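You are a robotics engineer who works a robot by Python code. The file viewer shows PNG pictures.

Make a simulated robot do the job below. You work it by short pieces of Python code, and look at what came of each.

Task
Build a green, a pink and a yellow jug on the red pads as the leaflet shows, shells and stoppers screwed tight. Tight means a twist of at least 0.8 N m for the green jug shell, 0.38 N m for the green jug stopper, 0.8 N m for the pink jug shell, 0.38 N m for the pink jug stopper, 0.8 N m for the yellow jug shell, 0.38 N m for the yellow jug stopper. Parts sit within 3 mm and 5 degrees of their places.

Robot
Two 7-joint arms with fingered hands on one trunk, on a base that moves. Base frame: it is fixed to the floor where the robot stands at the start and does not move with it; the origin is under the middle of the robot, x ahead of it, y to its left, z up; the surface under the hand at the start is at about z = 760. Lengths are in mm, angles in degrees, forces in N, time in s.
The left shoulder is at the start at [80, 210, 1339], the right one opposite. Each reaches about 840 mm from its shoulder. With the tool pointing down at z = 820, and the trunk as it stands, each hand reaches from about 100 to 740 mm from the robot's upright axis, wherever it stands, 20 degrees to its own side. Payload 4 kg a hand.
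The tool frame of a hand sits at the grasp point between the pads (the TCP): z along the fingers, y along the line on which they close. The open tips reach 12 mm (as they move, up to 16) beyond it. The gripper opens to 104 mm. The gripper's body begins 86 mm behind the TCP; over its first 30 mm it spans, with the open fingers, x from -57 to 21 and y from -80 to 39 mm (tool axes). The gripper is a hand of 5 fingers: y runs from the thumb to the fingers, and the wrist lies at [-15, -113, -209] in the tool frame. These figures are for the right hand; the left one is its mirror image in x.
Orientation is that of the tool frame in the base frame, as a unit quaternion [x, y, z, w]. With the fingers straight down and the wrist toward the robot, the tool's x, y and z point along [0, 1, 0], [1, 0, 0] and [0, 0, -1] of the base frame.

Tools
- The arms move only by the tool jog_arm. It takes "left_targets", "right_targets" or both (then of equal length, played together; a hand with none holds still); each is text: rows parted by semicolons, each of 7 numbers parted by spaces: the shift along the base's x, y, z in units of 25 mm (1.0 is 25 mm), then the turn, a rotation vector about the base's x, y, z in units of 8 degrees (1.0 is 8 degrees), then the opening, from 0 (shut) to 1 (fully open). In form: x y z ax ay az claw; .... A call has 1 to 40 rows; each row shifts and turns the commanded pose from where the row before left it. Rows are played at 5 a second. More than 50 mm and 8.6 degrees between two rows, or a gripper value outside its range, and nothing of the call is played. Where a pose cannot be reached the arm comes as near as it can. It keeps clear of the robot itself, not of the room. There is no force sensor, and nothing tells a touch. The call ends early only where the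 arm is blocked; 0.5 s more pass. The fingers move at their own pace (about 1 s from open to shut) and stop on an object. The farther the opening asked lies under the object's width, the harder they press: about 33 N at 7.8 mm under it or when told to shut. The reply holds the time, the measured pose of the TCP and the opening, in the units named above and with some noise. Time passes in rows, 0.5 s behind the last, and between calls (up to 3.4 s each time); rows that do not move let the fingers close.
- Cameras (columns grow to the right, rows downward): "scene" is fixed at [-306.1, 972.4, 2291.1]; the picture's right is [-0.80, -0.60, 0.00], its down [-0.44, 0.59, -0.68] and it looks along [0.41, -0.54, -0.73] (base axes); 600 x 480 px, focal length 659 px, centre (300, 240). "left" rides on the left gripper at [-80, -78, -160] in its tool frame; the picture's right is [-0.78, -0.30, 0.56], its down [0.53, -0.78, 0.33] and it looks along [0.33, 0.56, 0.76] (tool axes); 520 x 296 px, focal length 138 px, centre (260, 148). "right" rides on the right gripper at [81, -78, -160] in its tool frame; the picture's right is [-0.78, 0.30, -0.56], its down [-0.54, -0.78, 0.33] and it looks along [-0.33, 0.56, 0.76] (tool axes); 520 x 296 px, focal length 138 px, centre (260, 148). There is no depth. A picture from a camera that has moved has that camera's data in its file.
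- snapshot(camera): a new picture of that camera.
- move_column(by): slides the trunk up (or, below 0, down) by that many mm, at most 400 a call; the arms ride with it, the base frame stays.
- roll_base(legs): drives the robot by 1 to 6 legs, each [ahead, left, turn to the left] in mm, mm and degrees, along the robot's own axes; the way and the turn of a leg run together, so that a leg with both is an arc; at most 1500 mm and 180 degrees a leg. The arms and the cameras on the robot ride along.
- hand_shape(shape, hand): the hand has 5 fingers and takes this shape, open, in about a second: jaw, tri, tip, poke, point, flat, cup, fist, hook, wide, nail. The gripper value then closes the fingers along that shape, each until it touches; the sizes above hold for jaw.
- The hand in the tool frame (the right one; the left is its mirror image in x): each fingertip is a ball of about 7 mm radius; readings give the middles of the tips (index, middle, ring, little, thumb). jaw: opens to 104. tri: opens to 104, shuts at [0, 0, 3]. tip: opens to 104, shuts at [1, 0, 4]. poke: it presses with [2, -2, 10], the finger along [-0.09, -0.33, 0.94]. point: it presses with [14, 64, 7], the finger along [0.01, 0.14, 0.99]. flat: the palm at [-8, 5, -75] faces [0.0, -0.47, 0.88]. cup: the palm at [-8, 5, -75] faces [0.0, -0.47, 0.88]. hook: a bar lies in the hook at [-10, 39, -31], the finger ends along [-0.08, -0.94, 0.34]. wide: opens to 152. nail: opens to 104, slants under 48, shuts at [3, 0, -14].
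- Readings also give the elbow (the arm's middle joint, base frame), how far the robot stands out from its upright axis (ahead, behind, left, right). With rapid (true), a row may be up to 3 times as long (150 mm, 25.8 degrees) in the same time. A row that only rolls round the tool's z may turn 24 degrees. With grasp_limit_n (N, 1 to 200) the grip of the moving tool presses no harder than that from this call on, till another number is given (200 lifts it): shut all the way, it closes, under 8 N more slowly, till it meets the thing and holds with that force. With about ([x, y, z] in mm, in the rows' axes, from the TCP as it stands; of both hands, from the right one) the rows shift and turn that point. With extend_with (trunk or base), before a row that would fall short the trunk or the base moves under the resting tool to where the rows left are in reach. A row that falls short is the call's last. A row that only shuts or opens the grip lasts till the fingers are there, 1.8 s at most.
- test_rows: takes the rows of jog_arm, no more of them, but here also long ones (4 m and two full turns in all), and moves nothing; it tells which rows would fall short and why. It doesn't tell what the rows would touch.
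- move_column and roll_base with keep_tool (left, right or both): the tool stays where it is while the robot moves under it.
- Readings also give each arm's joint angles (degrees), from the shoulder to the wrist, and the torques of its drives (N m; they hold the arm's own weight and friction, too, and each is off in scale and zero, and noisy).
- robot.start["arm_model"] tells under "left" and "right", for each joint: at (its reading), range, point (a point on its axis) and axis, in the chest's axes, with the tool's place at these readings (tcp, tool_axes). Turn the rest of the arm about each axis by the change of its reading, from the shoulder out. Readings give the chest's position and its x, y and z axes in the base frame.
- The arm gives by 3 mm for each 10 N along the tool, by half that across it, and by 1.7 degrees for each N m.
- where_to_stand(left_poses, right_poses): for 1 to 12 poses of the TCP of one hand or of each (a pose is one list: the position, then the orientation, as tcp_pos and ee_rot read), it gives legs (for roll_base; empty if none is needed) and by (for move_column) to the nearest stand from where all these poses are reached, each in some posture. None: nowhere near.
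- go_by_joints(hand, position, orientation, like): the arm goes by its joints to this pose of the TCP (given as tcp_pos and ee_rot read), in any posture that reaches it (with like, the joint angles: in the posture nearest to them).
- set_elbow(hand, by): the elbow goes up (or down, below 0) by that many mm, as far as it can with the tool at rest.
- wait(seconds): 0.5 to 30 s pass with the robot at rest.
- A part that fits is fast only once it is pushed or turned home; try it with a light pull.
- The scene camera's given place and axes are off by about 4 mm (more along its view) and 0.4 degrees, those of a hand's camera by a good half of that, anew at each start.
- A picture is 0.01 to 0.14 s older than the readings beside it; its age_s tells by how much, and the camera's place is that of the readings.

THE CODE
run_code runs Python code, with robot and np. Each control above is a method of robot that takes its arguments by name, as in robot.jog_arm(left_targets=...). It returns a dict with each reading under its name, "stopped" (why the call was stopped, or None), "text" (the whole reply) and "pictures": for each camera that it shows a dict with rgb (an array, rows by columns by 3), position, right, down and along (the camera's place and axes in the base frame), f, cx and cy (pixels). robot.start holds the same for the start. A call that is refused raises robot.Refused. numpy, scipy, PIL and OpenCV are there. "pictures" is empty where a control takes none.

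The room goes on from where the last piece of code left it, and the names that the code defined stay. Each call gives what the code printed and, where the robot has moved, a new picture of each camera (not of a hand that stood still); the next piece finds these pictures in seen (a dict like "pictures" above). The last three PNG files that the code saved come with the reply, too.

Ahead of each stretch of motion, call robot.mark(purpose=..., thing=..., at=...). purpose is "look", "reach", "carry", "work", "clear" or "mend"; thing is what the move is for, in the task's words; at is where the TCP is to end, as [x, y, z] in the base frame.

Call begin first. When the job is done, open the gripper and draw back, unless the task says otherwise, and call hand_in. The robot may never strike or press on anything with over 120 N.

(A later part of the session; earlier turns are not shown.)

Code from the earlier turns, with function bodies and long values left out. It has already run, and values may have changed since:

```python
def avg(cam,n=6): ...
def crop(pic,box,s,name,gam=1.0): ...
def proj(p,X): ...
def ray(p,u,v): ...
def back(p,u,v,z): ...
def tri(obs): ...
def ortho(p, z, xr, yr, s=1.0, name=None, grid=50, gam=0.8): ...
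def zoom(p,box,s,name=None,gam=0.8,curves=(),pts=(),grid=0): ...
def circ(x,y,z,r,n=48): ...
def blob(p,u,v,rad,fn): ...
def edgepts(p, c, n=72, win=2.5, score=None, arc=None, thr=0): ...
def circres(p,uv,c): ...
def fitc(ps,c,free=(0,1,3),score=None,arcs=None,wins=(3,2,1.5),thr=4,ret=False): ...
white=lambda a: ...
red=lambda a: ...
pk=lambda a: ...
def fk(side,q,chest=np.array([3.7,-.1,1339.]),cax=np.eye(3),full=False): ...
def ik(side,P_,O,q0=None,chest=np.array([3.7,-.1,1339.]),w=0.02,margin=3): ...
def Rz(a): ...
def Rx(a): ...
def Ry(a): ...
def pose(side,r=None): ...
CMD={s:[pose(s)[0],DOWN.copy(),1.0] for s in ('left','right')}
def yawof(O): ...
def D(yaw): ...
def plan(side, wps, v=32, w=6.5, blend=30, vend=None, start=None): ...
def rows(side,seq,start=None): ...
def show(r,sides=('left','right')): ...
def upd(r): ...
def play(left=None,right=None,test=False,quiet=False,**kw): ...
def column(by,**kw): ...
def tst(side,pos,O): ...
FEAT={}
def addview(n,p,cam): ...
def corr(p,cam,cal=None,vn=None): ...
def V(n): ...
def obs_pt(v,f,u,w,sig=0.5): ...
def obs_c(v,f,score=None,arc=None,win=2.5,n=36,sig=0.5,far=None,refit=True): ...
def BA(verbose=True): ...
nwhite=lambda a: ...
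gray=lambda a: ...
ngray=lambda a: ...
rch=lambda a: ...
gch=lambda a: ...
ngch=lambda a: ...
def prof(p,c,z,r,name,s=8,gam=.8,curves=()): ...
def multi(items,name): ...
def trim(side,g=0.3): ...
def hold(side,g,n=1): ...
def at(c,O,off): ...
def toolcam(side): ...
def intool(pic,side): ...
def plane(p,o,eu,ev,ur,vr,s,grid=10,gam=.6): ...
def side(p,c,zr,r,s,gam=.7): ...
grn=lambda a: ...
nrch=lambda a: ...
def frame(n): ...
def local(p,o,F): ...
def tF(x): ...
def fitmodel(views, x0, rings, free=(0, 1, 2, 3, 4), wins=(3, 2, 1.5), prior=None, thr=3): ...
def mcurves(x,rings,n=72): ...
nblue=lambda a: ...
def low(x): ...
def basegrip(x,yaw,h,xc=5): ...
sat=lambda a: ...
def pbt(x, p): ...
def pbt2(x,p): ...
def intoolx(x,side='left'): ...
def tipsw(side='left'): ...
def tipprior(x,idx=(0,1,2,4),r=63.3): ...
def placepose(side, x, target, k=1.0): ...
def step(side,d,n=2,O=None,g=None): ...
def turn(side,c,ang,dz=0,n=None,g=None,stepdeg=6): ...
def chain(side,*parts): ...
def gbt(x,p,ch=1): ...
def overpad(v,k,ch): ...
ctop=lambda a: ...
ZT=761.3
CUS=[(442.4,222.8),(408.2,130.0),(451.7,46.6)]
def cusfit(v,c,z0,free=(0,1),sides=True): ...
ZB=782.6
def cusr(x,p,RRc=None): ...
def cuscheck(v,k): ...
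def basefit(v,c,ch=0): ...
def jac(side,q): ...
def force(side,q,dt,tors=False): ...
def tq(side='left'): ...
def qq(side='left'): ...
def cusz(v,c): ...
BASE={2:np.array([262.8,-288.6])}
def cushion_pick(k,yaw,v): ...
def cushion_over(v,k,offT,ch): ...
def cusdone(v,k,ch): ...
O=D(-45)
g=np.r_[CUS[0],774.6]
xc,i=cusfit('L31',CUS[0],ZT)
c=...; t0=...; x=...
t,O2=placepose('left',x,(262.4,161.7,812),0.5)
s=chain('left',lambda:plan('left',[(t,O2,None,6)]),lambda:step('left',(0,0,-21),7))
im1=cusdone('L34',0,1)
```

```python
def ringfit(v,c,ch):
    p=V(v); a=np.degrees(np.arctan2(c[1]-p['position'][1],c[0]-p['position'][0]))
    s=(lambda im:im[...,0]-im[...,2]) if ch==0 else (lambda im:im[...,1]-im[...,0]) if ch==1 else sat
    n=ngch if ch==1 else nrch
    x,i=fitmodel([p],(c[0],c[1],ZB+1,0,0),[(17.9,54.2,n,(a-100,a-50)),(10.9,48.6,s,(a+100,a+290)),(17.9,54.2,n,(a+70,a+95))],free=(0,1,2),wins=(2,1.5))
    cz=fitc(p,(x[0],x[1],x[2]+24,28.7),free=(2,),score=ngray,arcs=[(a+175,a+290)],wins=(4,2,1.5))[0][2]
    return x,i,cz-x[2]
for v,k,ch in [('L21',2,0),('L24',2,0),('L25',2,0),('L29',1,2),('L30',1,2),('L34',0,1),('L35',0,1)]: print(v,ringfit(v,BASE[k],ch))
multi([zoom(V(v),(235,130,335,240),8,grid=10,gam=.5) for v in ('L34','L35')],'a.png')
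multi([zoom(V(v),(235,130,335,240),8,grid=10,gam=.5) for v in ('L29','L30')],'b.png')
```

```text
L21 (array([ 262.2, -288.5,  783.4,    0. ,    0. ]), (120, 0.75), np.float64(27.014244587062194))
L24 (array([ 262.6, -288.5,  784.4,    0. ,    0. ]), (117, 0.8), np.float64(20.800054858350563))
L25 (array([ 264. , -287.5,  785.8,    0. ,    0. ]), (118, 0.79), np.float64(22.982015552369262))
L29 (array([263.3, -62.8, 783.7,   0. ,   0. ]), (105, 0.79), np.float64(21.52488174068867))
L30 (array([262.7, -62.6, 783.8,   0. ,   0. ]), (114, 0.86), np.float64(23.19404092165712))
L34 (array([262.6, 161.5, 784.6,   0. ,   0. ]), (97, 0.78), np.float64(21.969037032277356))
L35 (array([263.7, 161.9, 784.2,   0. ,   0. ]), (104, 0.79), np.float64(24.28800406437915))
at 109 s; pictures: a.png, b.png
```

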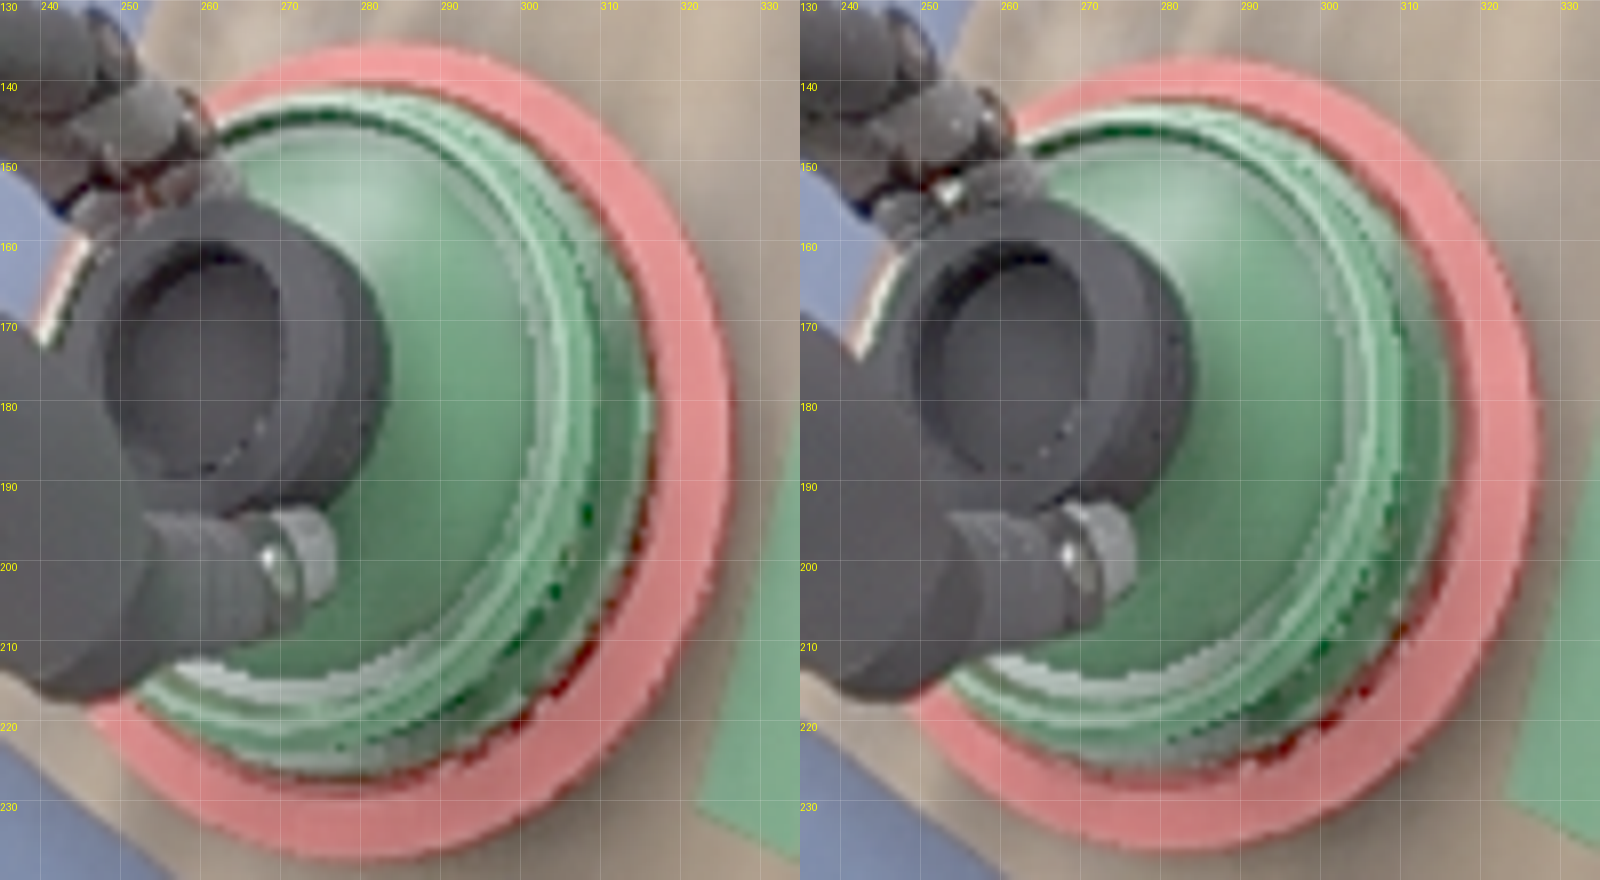

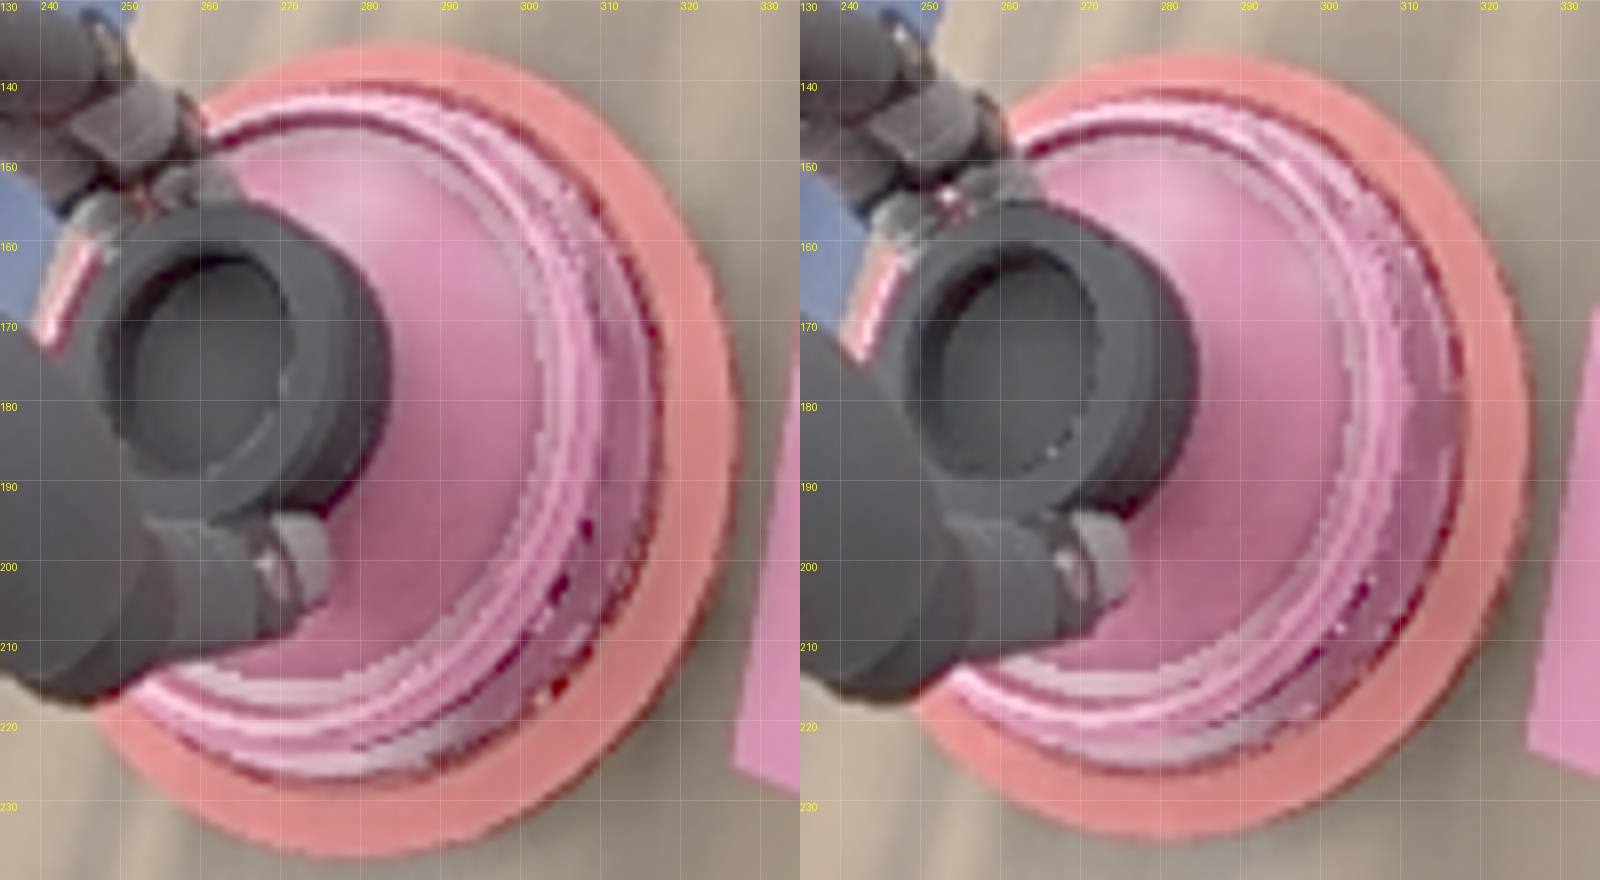

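```python
r=play(step('left',(0,0,10),3)); print(force('left',qq(),tq()-t0))
cusdone('L36',0,1); print(ringfit('L36',BASE[0],1))
multi([zoom(V(v),(235,130,335,240),8,grid=10,gam=.5) for v in ('L35','L36')],'a.png')
multi([zoom(V(v),(235,130,335,240),8,grid=10,gam=.5) for v in ('L24','L25')],'b.png')
```

```text
t 110.1 stopped: None
left tcp [263.9 160.  831.4] yaw -45.1 err [-0.1 -1.4 -0.8] rot err [ 0.1  0.1 -0.1] grip 42.7 
   q [21.5, -33.1, 0.5, 121.3, 36.5, -74.8, -72.5] elbow [-87.7, 143.1, 1028.9] 
   tq [0.55, -1.26, 0.19, 3.98, 1.01, 0.3, -0.1]
chest [3.1, 0.5, 1268.5] base [1.5, 0.6, 0.1]
(array([ 1.7, -1. , -2.1]), array([ 0. , -0.6,  0.4, -0.1,  0.2, -0. , -0.1]))
base [264.3 161.7 782.6   0.    0. ] cushion z (array([263.8, 161.9, 820.2,  28.7]), (60, 0.45))
(array([263.6, 161.9, 784.2,   0. ,   0. ]), (108, 0.71), np.float64(36.645052013002555))
at 110 s; pictures: scene, left, a.png, b.png
```

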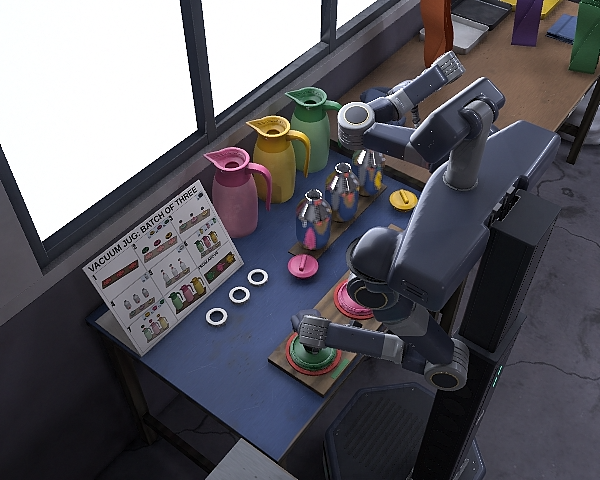

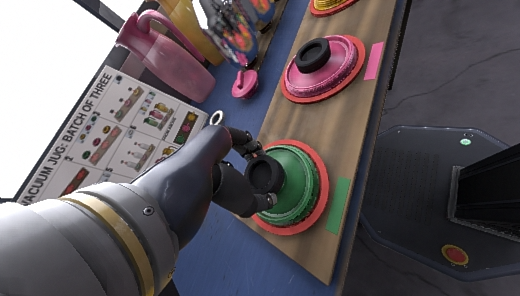

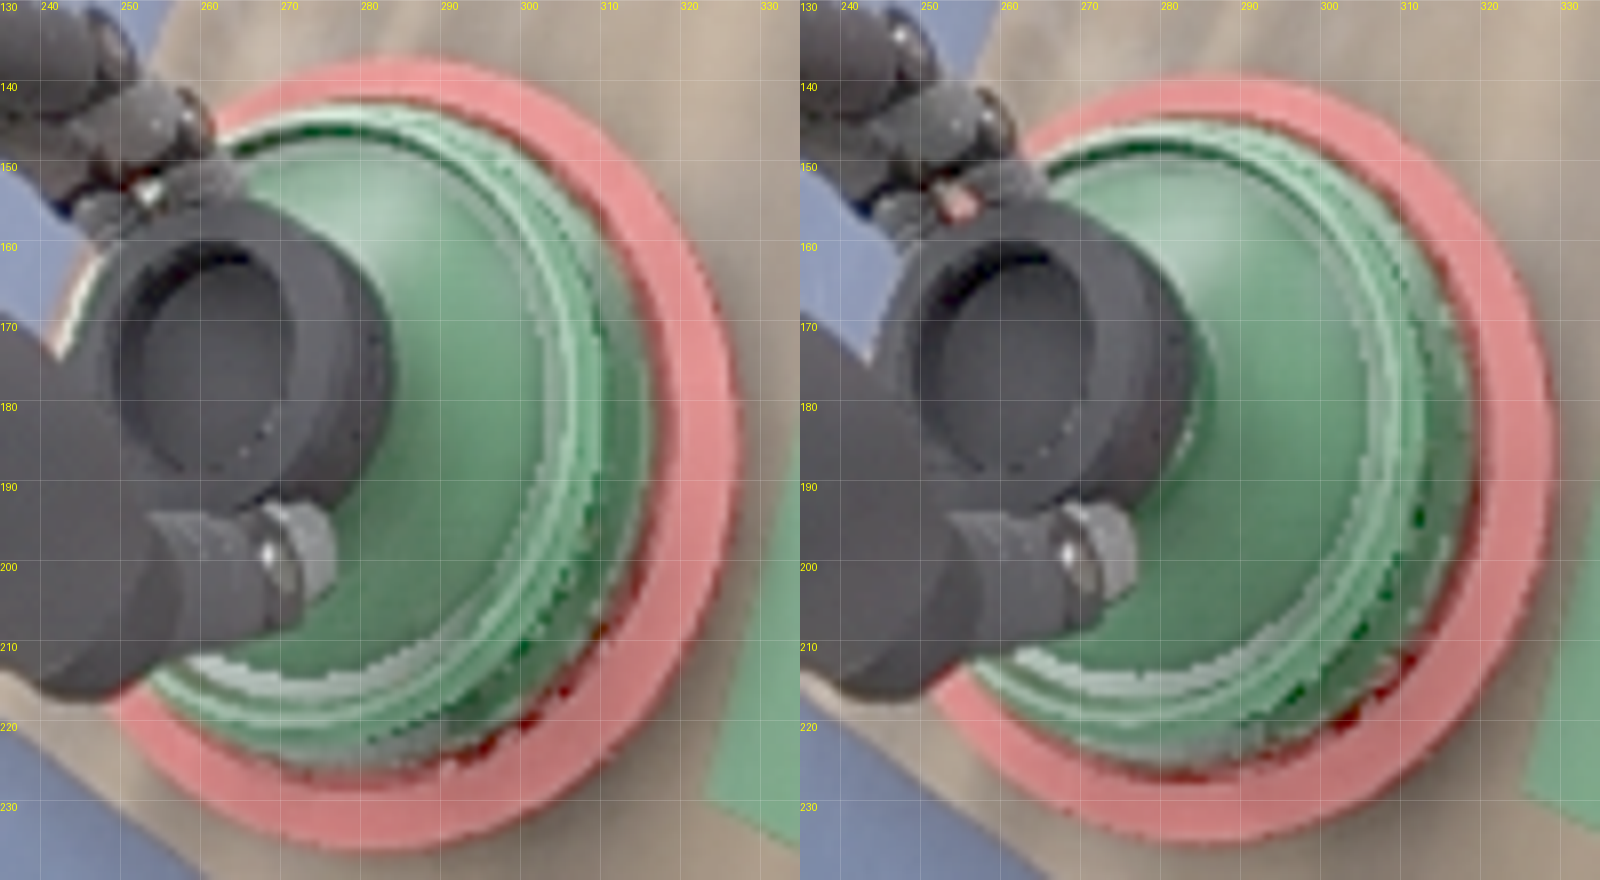

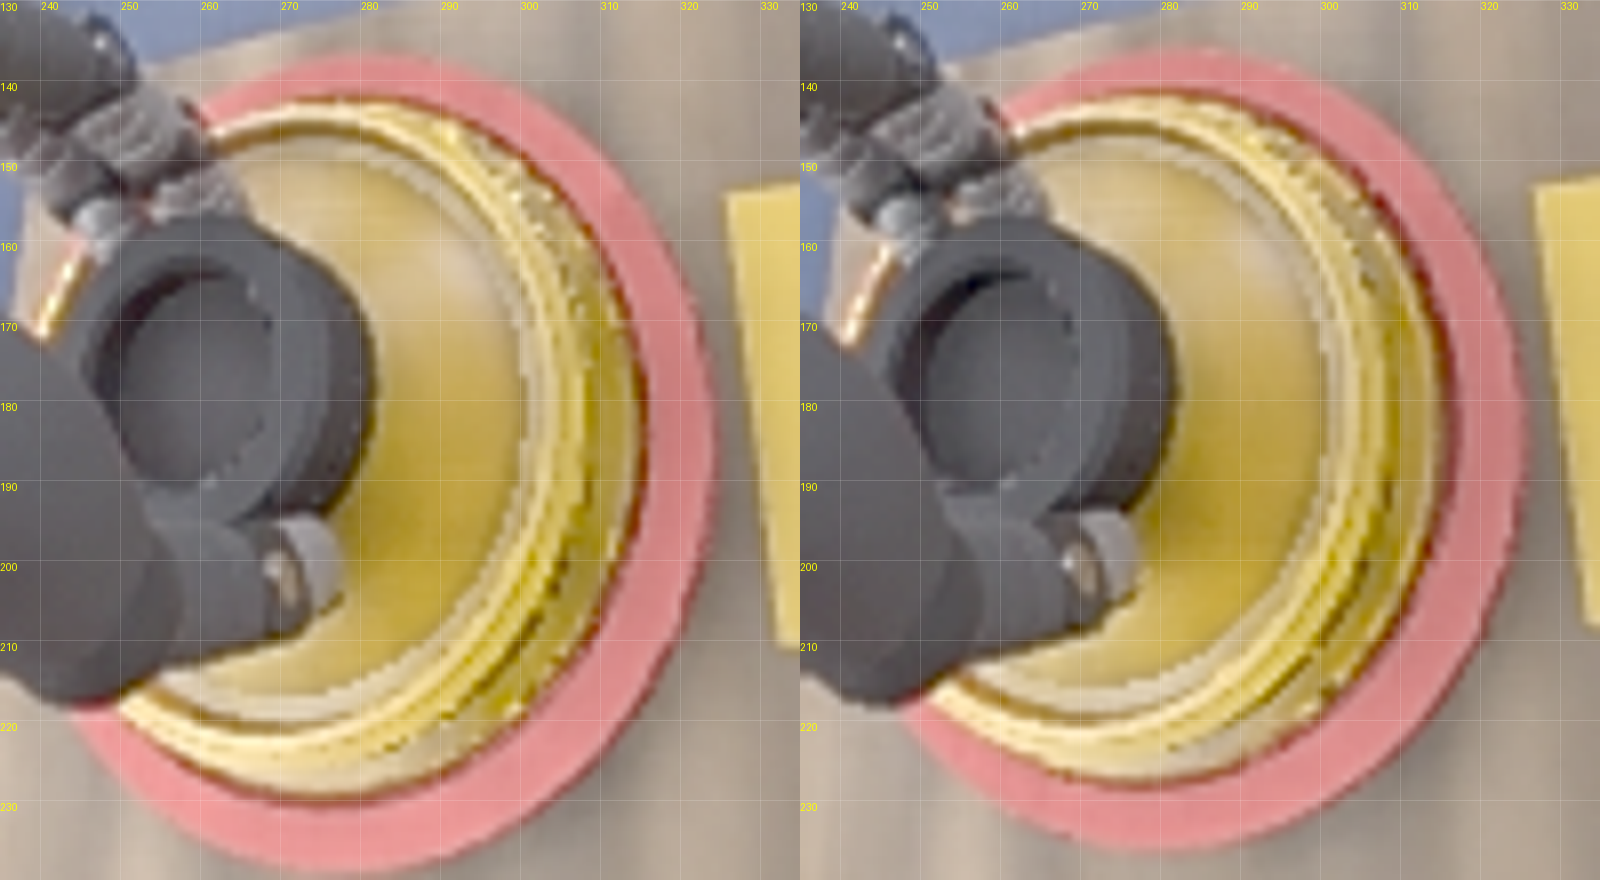

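```python
s=chain('left',lambda:step('left',(-0.3,0.3,-12),3),lambda:step('left',(0,0,-25),7))
r=play(s); print(force('left',qq(),tq()-t0),r['left_fingertips'])
cusdone('L37',0,1); print(ringfit('L37',BASE[0],1))
r=play(step('left',(0,0,30),6)); print(force('left',qq(),tq()-t0))
cusdone('L38',0,1); print(ringfit('L38',BASE[0],1))
multi([zoom(V(v),(235,130,335,240),8,grid=10,gam=.5) for v in ('L37','L38')],'a.png')
```

```text
t 112.4 stopped: None
left tcp [266.  159.8 813.6] yaw -45.1 err [ 2.3 -1.9 18.4] rot err [ 0.8 -0.3 -0.1] grip 43.1 
   q [21.0, -32.5, 0.1, 117.3, 36.3, -71.3, -73.9] elbow [-86.2, 147.2, 1027.4] 
   tq [0.15, -4.18, 1.86, -5.17, -2.55, 0.46, -0.63]
chest [-1.4, -2.7, 1269.9] base [1.4, 0.6, 0.1]
(array([-2. , -2.4, 28.5]), array([-0.8, -0.5, -0.2,  0.2,  0.1, -0.2, -0.2])) [[-9.7, 29.0, 4.4], [10.0, 29.0, 3.8], [25.8, -5.6, -65.0], [37.1, -5.4, -69.8], [-0.1, -35.4, 3.1]]
base [264.1 161.5 782.6   0.    0. ] cushion z (array([263.6, 161.7, 805.4,  28.7]), (64, 0.15))
(array([263.3, 161.8, 784.2,   0. ,   0. ]), (96, 0.76), np.float64(21.79473252666537))
t 113.8 stopped: None
left tcp [264.6 160.5 825.9] yaw -45.1 err [ 0.9 -1.2  0.7] rot err [ 0.3 -0.  -0.1] grip 42.8 
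   q [20.7, -32.9, 0.9, 120.0, 36.9, -73.6, -73.0] elbow [-89.7, 146.7, 1029.4] 
   tq [0.37, -0.7, 0.08, 3.86, 0.92, 0.37, -0.06]
chest [2.1, -1.1, 1268.5] base [1.6, 0.6, 0.1]
(array([ 1.2, -0.8, -1.6]), array([-0.2, -0.1,  0.3, -0.1,  0.2, -0. , -0.1]))
base [264.2 161.8 782.6   0.    0. ] cushion z (array([263.7, 162. , 814.7,  28.7]), (62, 0.29))
(array([263.6, 161.9, 783.6,   0. ,   0. ]), (111, 0.73), np.float64(31.547315969019905))
at 114 s; pictures: scene, left, a.png
```

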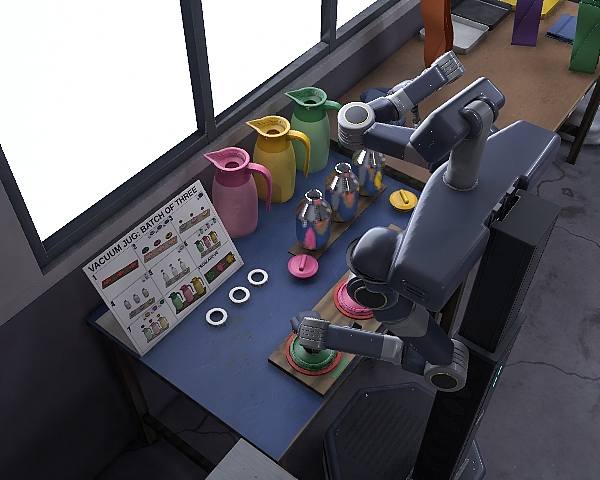

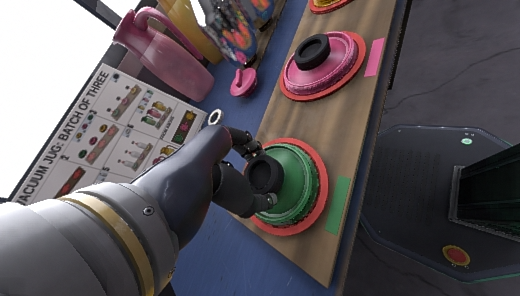

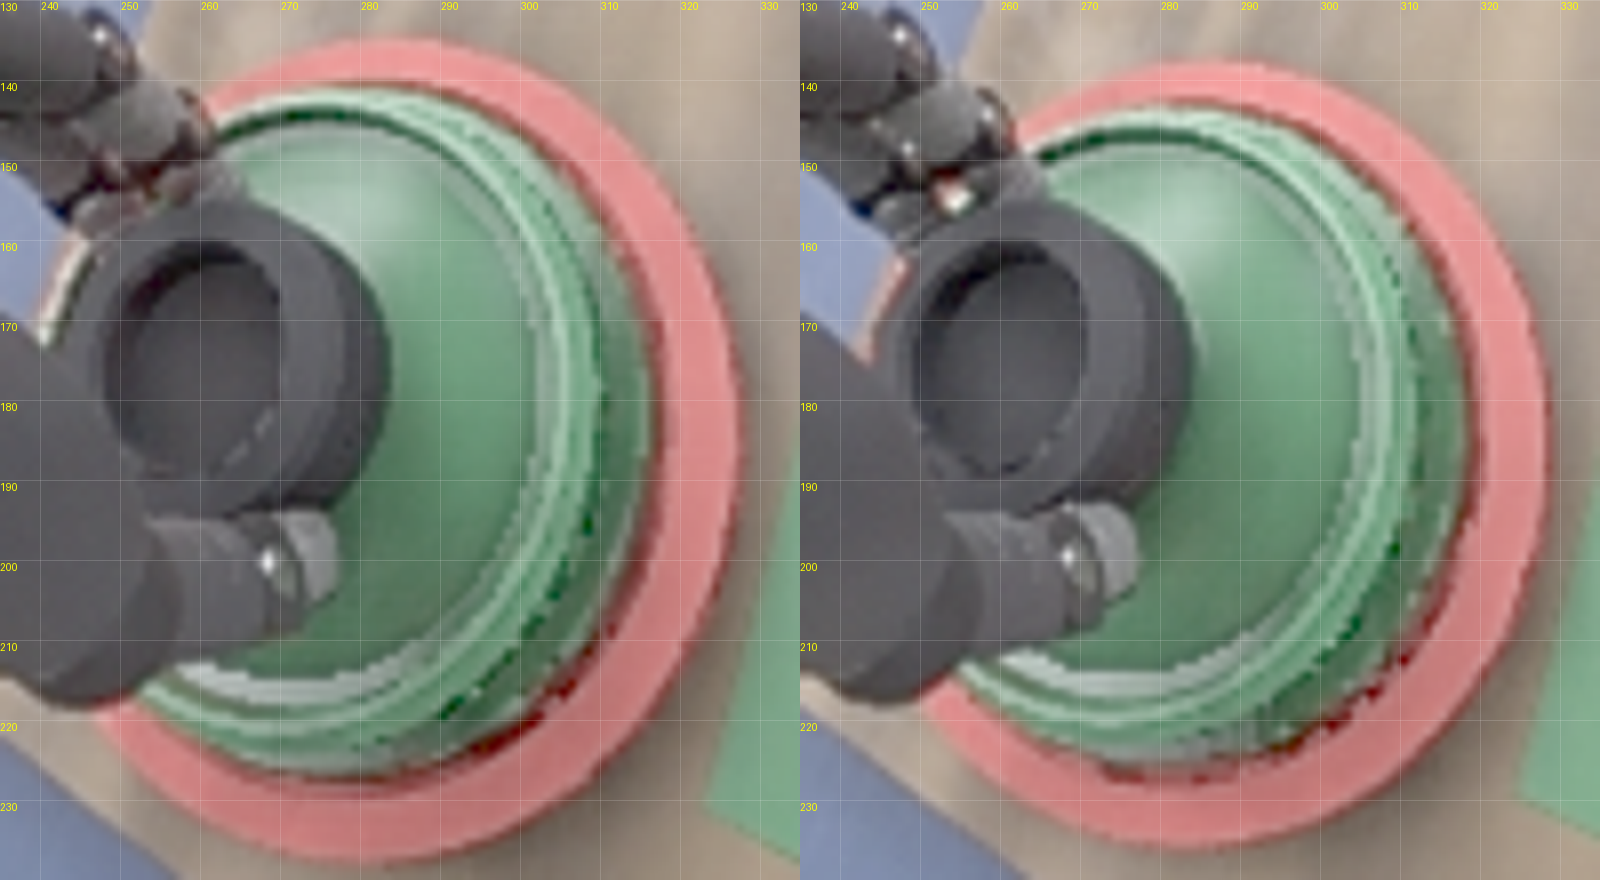

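```python
robot.mark(purpose='work',thing='cushion',at=[264,161,814])
s=chain('left',lambda:step('left',(0,0,-16),4),lambda:hold('left',CMD['left'][2],1)); r=play(s); print(force('left',qq(),tq()-t0))
cusdone('L39',0,1); print(ringfit('L39',BASE[0],1))
robot.mark(purpose='clear',thing='cushion',at=[420,330,900])
s=chain('left',lambda:step('left',(0,0,4),1),lambda:hold('left',0.74)); play(s,quiet=True)
c=CMD['left'][0]
r=play(plan('left',[(c+[0,0,45],None,None,22),((420,330,900),D(-30),0.76,36)]))
addview('L40',avg('left',3),'left'); addview('S7',avg('scene',3),'scene')
multi([zoom(V('L3'),(100,0,240,150),6,grid=10),zoom(V('L20'),(70,60,230,190),6,grid=10)],'a.png')
zoom(V('R1'),(30,55,260,190),7,'b.png',grid=10)
zoom(V('L40'),(230,0,520,296),4,'c.png')
```

```text
t 114.9 stopped: None
left tcp [264.3 161.8 816.2] yaw -45.1 err [0.6 0.1 7. ] rot err [ 0.3 -0.4 -0.1] grip 42.8 
   q [20.6, -33.0, 1.1, 117.8, 37.5, -71.6, -74.5] elbow [-88.1, 146.1, 1028.7] 
   tq [0.27, -1.79, 0.14, 1.39, -0.14, 0.15, -0.14]
chest [1.4, -0.8, 1271.0] base [1.5, 0.6, 0.1]
(array([ 1.4, -0.9,  6.1]), array([-0.3,  0.1, -0.1,  0.1, -0. , -0.1, -0.1]))
base [264.3 161.2 782.6   0.    0. ] cushion z (array([263.8, 161.4, 805.3,  28.7]), (64, 0.15))
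(array([263.4, 161.7, 784.7,   0. ,   0. ]), (94, 0.78), np.float64(21.045896107142312))
t 119.3 stopped: None
left tcp [420.5 329.6 900.5] yaw -30.0 err [ 0.5 -0.4  0.5] rot err [-0.3  0.1  0. ] grip 78.2 
   q [26.3, 12.7, 13.1, 101.1, 31.9, -97.7, -60.5] elbow [122.9, 225.5, 972.5] 
   tq [0.41, 6.09, 0.42, 3.73, 0.86, 0.69, -0.14]
chest [2.9, -0.0, 1269.6] base [1.5, 0.6, 0.1]
at 119 s; pictures: scene, left, a.png, b.png, c.png
```

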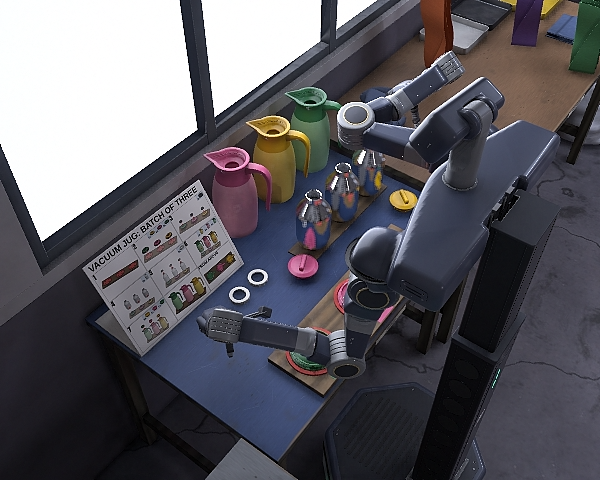

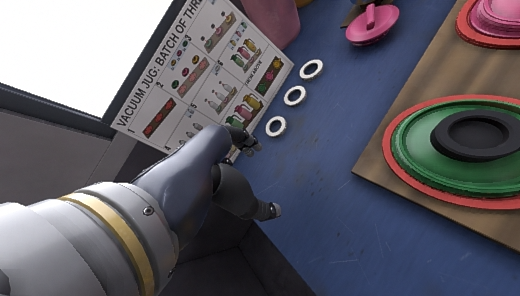

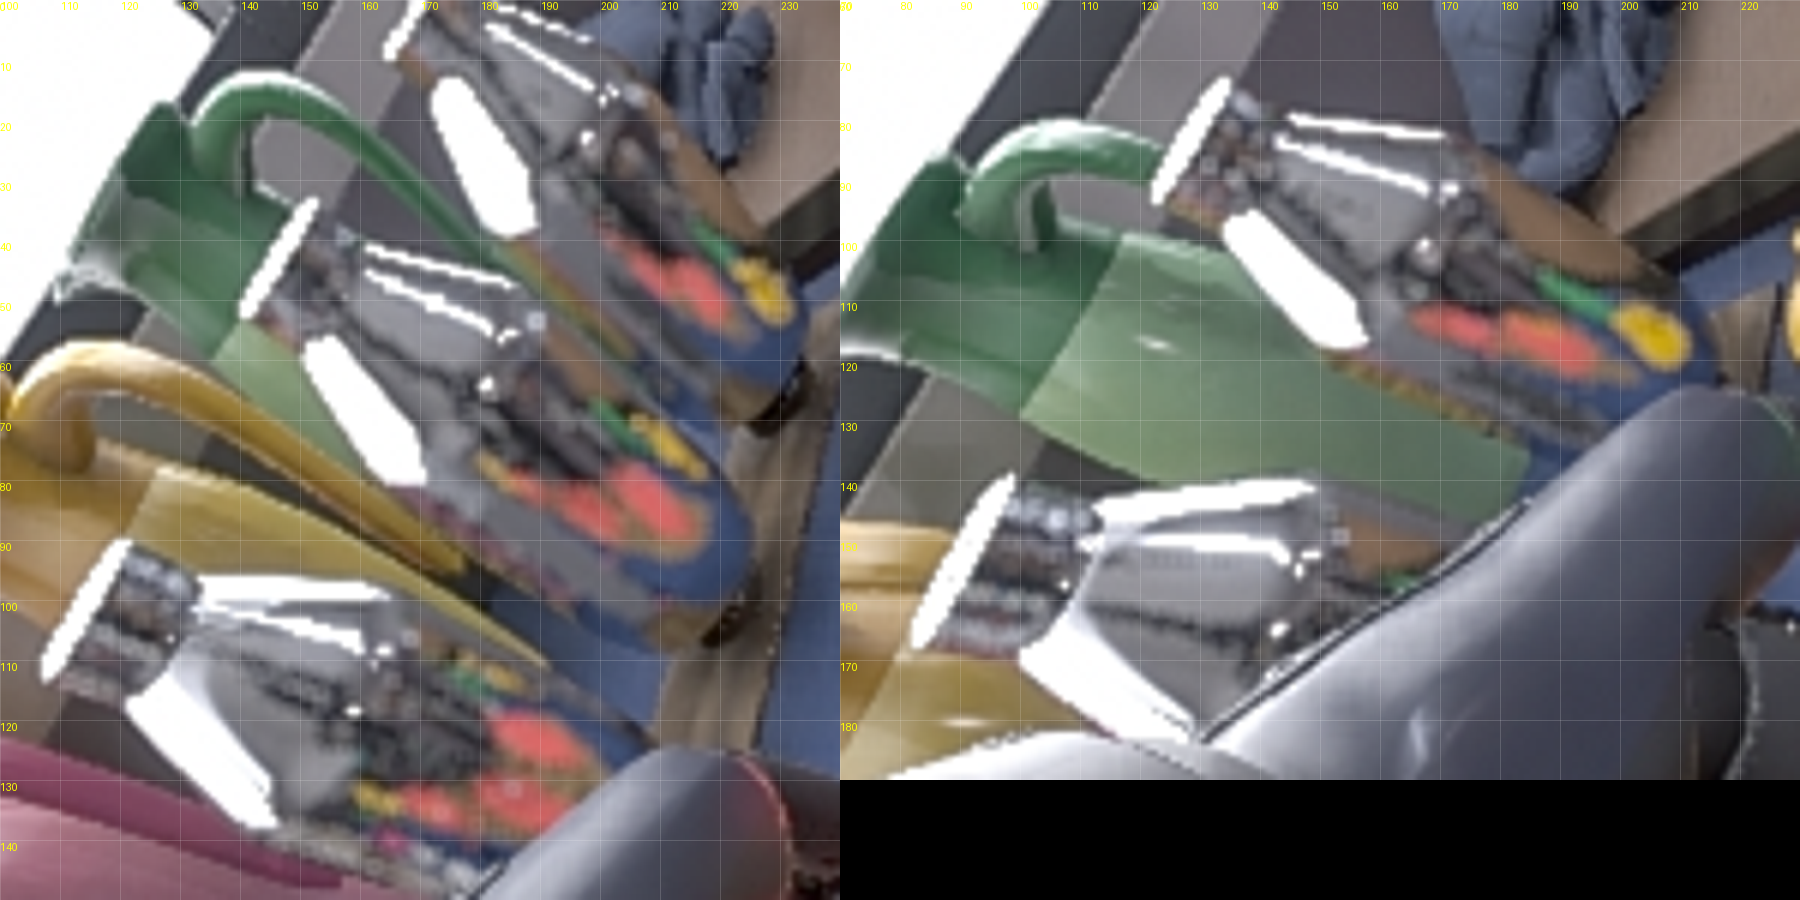

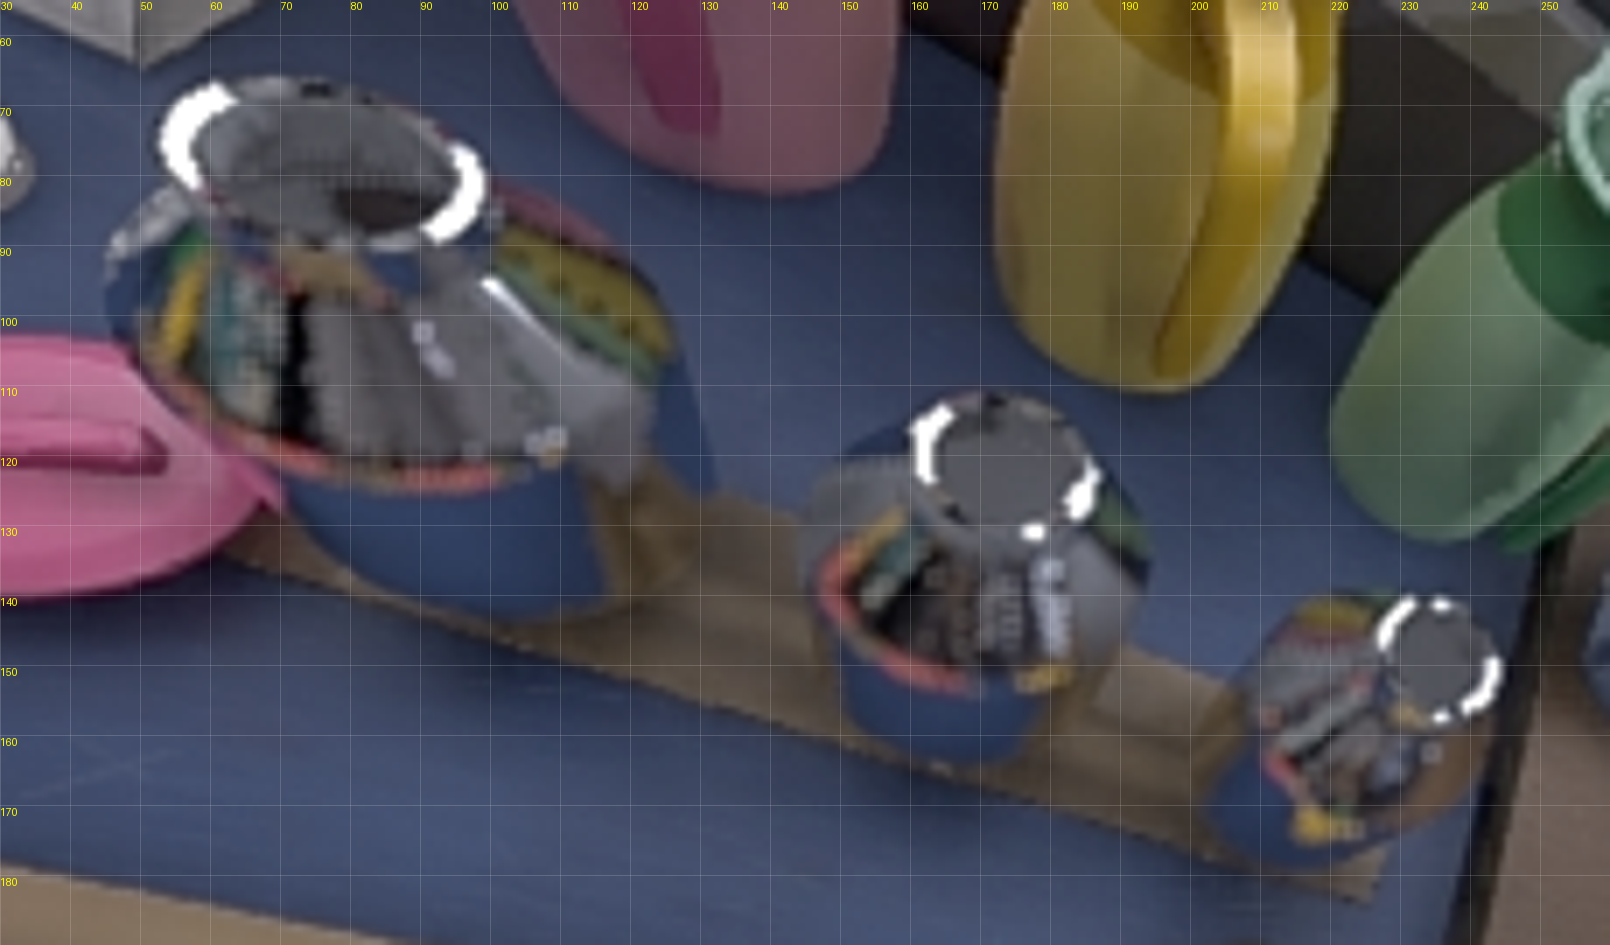

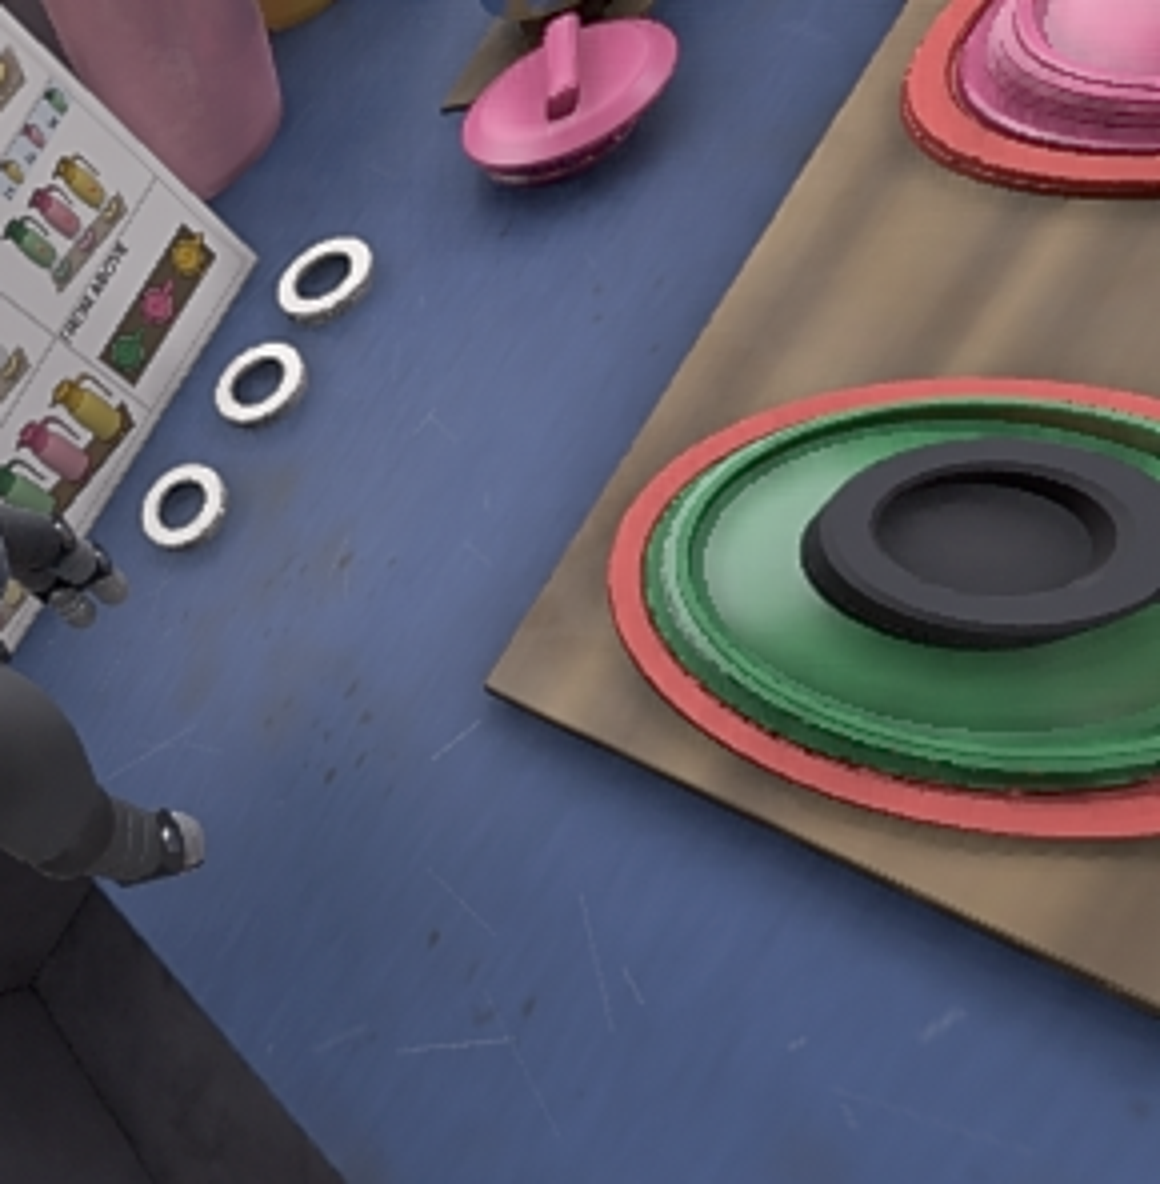

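```python
for i in range(3): obs_c('L40','sealo%d'%i,white); obs_c('L40','seali%d'%i,nwhite)
obs_c('L40','pad0',rch,arc=(-80,120),n=50)
for v in ('L33','L36','L38'): obs_c(v,'pad1',rch,far=-85,n=40)
for v in ('L28','L30'): obs_c(v,'pad2',rch,far=-85,n=40)
BA(False)
for k,vs,sc in [(1,('L36','L38'),nrch),(2,('L28','L30'),nrch),(0,('L40','S7'),ngch)]:
    ps=[V(v) for v in vs]; c=FEAT['pad%d'%k][:2]
    x,i=fitmodel(ps[:1] if k==0 else ps,(c[0]+1,c[1],805,0,0),[(16.7,28.5,sc,75),(0,28.6,sc,-75)],free=(0,1,2),wins=(3,2,1.5)); print(k,x,i,c)
for n,obs in enumerate([[('S1',313.5,195),('R0',233.5,189),('R1',76,78.3),('L3',114.5,101.5)],[('S1',343,167.7),('R1',173.5,121.5),('L3',146.5,43),('L20',90.5,153.7)],[('R0',309.3,227.5),('R1',235.5,149.3),('L20',128.7,83.3)]]):
    print(n,tri([(V(v),a,b) for v,a,b in obs]))
```

```text
1 [259.7 -59.  810.    0.    0. ] (192, 0.52) [261.7 -63.9]
2 [ 262.1 -285.7  808.3    0.     0. ] (167, 0.46) [ 261.9 -288.8]
0 [263.5 163.  809.1   0.    0. ] (77, 0.28) [261.5 161.3]
0 (array([ 501.9, -162.7,  977. ]), [array([0.5, 0.3]), array([ 0.2, -0.4]), array([0.7, 0.5]), array([-0.9,  0.2])])
1 (array([ 502.6, -313.3,  976.6]), [array([0.3, 0.3]), array([0.5, 0.1]), array([-0.5,  0.4]), array([-0.2, -0.1])])
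2 (array([ 502.4, -463.7,  976. ]), [array([-0.4,  0.1]), array([ 0.4, -0.1]), array([-0.3, -0. ])])
at 119 s; pictures: none, as the robot has not moved
```

```python
ims=[]
for k,v,sc,box in [(1,'L38',nrch,(275,25,372,110)),(2,'L30',nrch,(266,28,355,108)),(0,'L40',ngch,(378,88,520,215))]:
    p=V(v); c=FEAT['pad%d'%k][:2]
    xb,i=fitmodel([p],(c[0]+.7,c[1],ZB+.5,0,0),[(17.9,54.2,sc,75),(17.9,54.2,sc,(0,1))][:1]+[(17.9,57.0,None,-80)],free=(0,1),wins=(2,1.5))
    a=np.degrees(np.arctan2(c[1]-p['position'][1],c[0]-p['position'][0]))
    print(k,xb,'top',fitc(p,(xb[0],xb[1],823,28.6),free=(2,),score=sc,arcs=[(a-70,a+70)]),'bottom',fitc(p,(xb[0],xb[1],806,28.6),free=(2,),score=sc,arcs=[(a+110,a+250)]))
    ims.append(zoom(p,box,600/(box[2]-box[0]),gam=.6,curves=mcurves(xb,[(17.9,54.2),(22.5,28.6),(39.2,28.6)])))
multi(ims,'a.png')
LIN=[(502.2,-162.8),(502.4,-313.3),(502.4,-463.7)]
multi([side(V('L3'),LIN[1],(750,1000),70,4),side(V('L20'),LIN[2],(750,1000),70,4),side(V('L15'),LIN[2],(750,1000),70,4)],'b.png')
```

```text
1 [261.5 -64.9 783.1   0.    0. ] top (array([261.5, -64.9, 823.1,  28.6]), (72, 0.57)) bottom (array([261.5, -64.9, 804.7,  28.6]), (72, 0.73))
2 [ 263.  -290.   783.1    0.     0. ] top (array([ 263. , -290. ,  822.9,   28.6]), (52, 1.22)) bottom (array([ 263. , -290. ,  804.9,   28.6]), (72, 0.78))
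0 [263.1 160.9 783.1   0.    0. ] top (array([263.1, 160.9, 822.6,  28.6]), (45, 0.32)) bottom (array([263.1, 160.9, 804.4,  28.6]), (72, 0.17))
at 119 s; pictures: a.png, b.png
```

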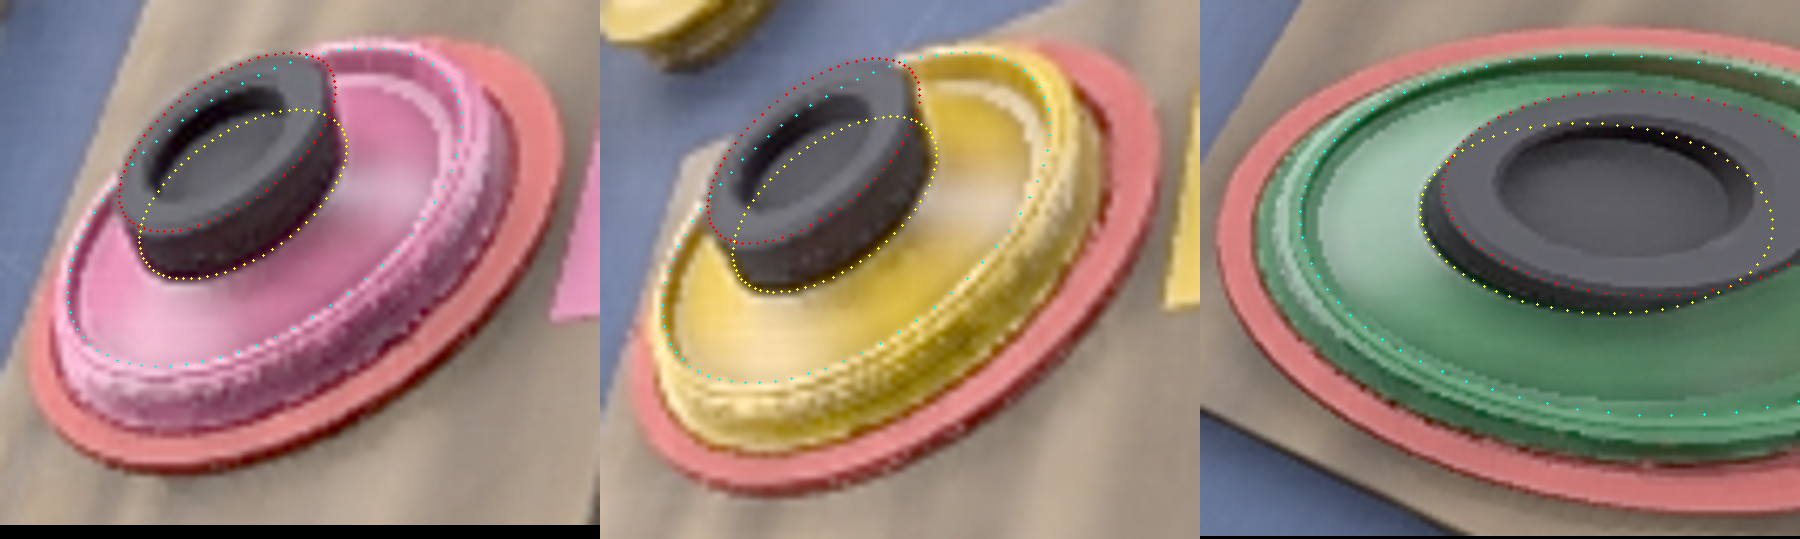

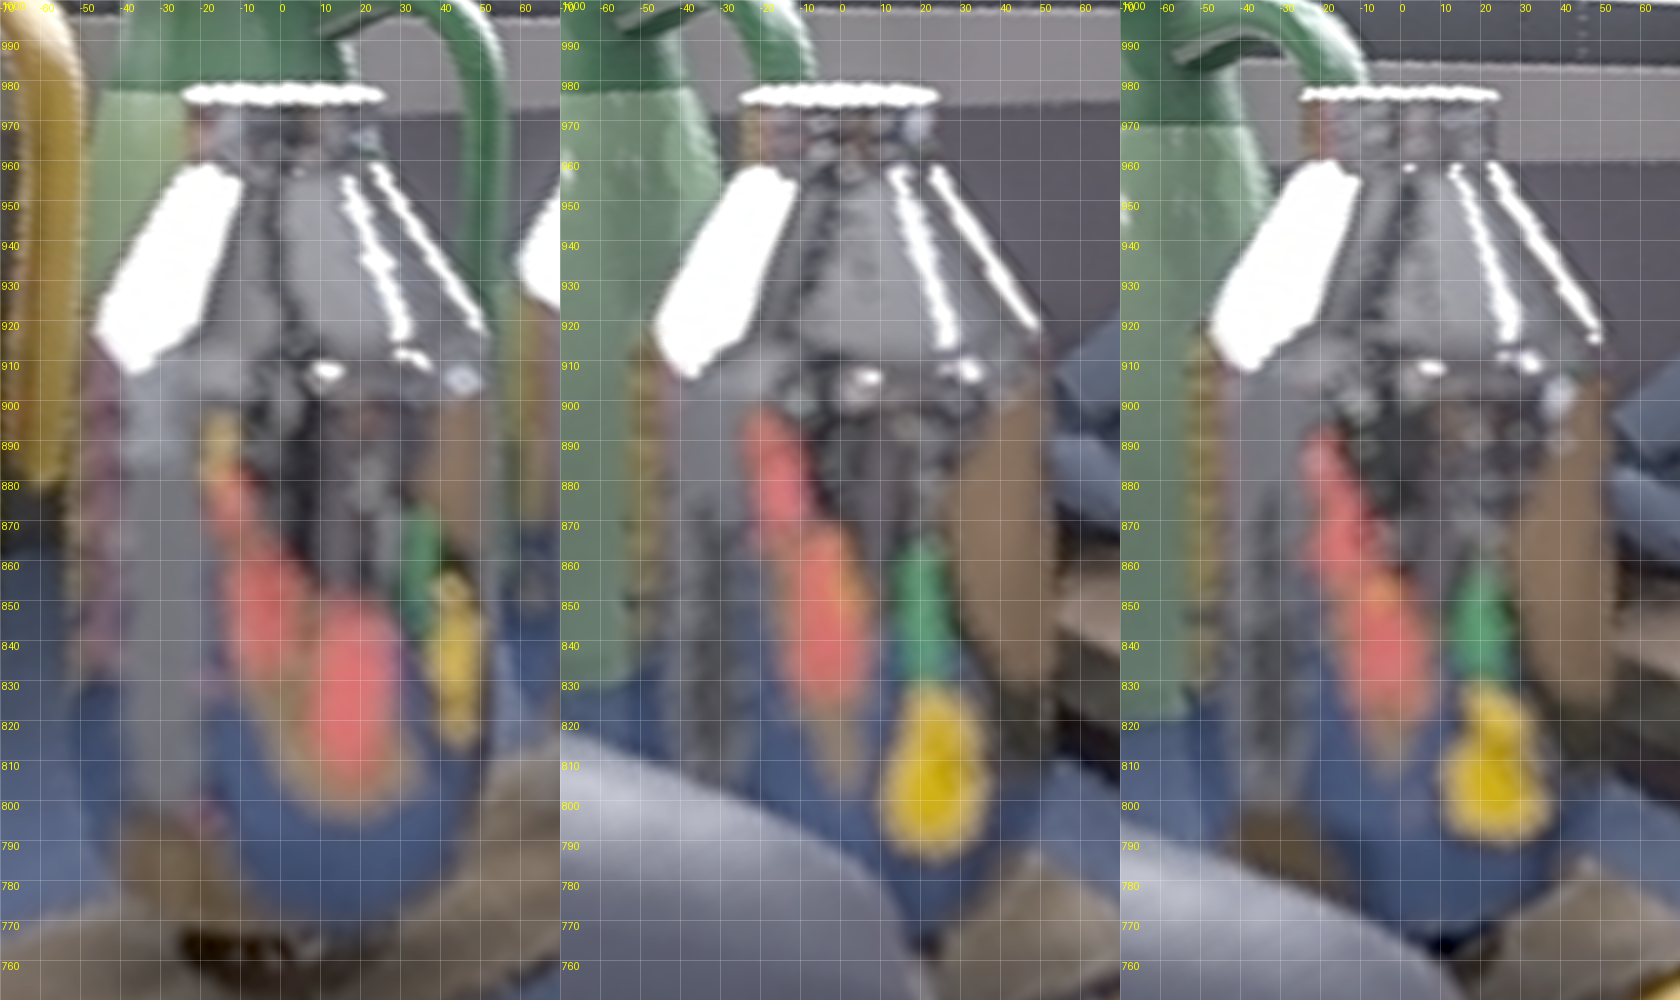

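```python
multi([side(V(v),LIN[0],(745,860),70,4.5,gam=.5) for v in ('L19','L27','L5')],'a.png')
multi([side(V(v),LIN[1],(745,860),70,4.5,gam=.5) for v in ('L8','L13','S1')],'b.png')
multi([ortho(V(v),765,(430,570),(-240,-80),4,grid=10,gam=.5) for v in ('L19','L27','L5')],'c.png')
```

```text
at 119 s; pictures: a.png, b.png, c.png
```

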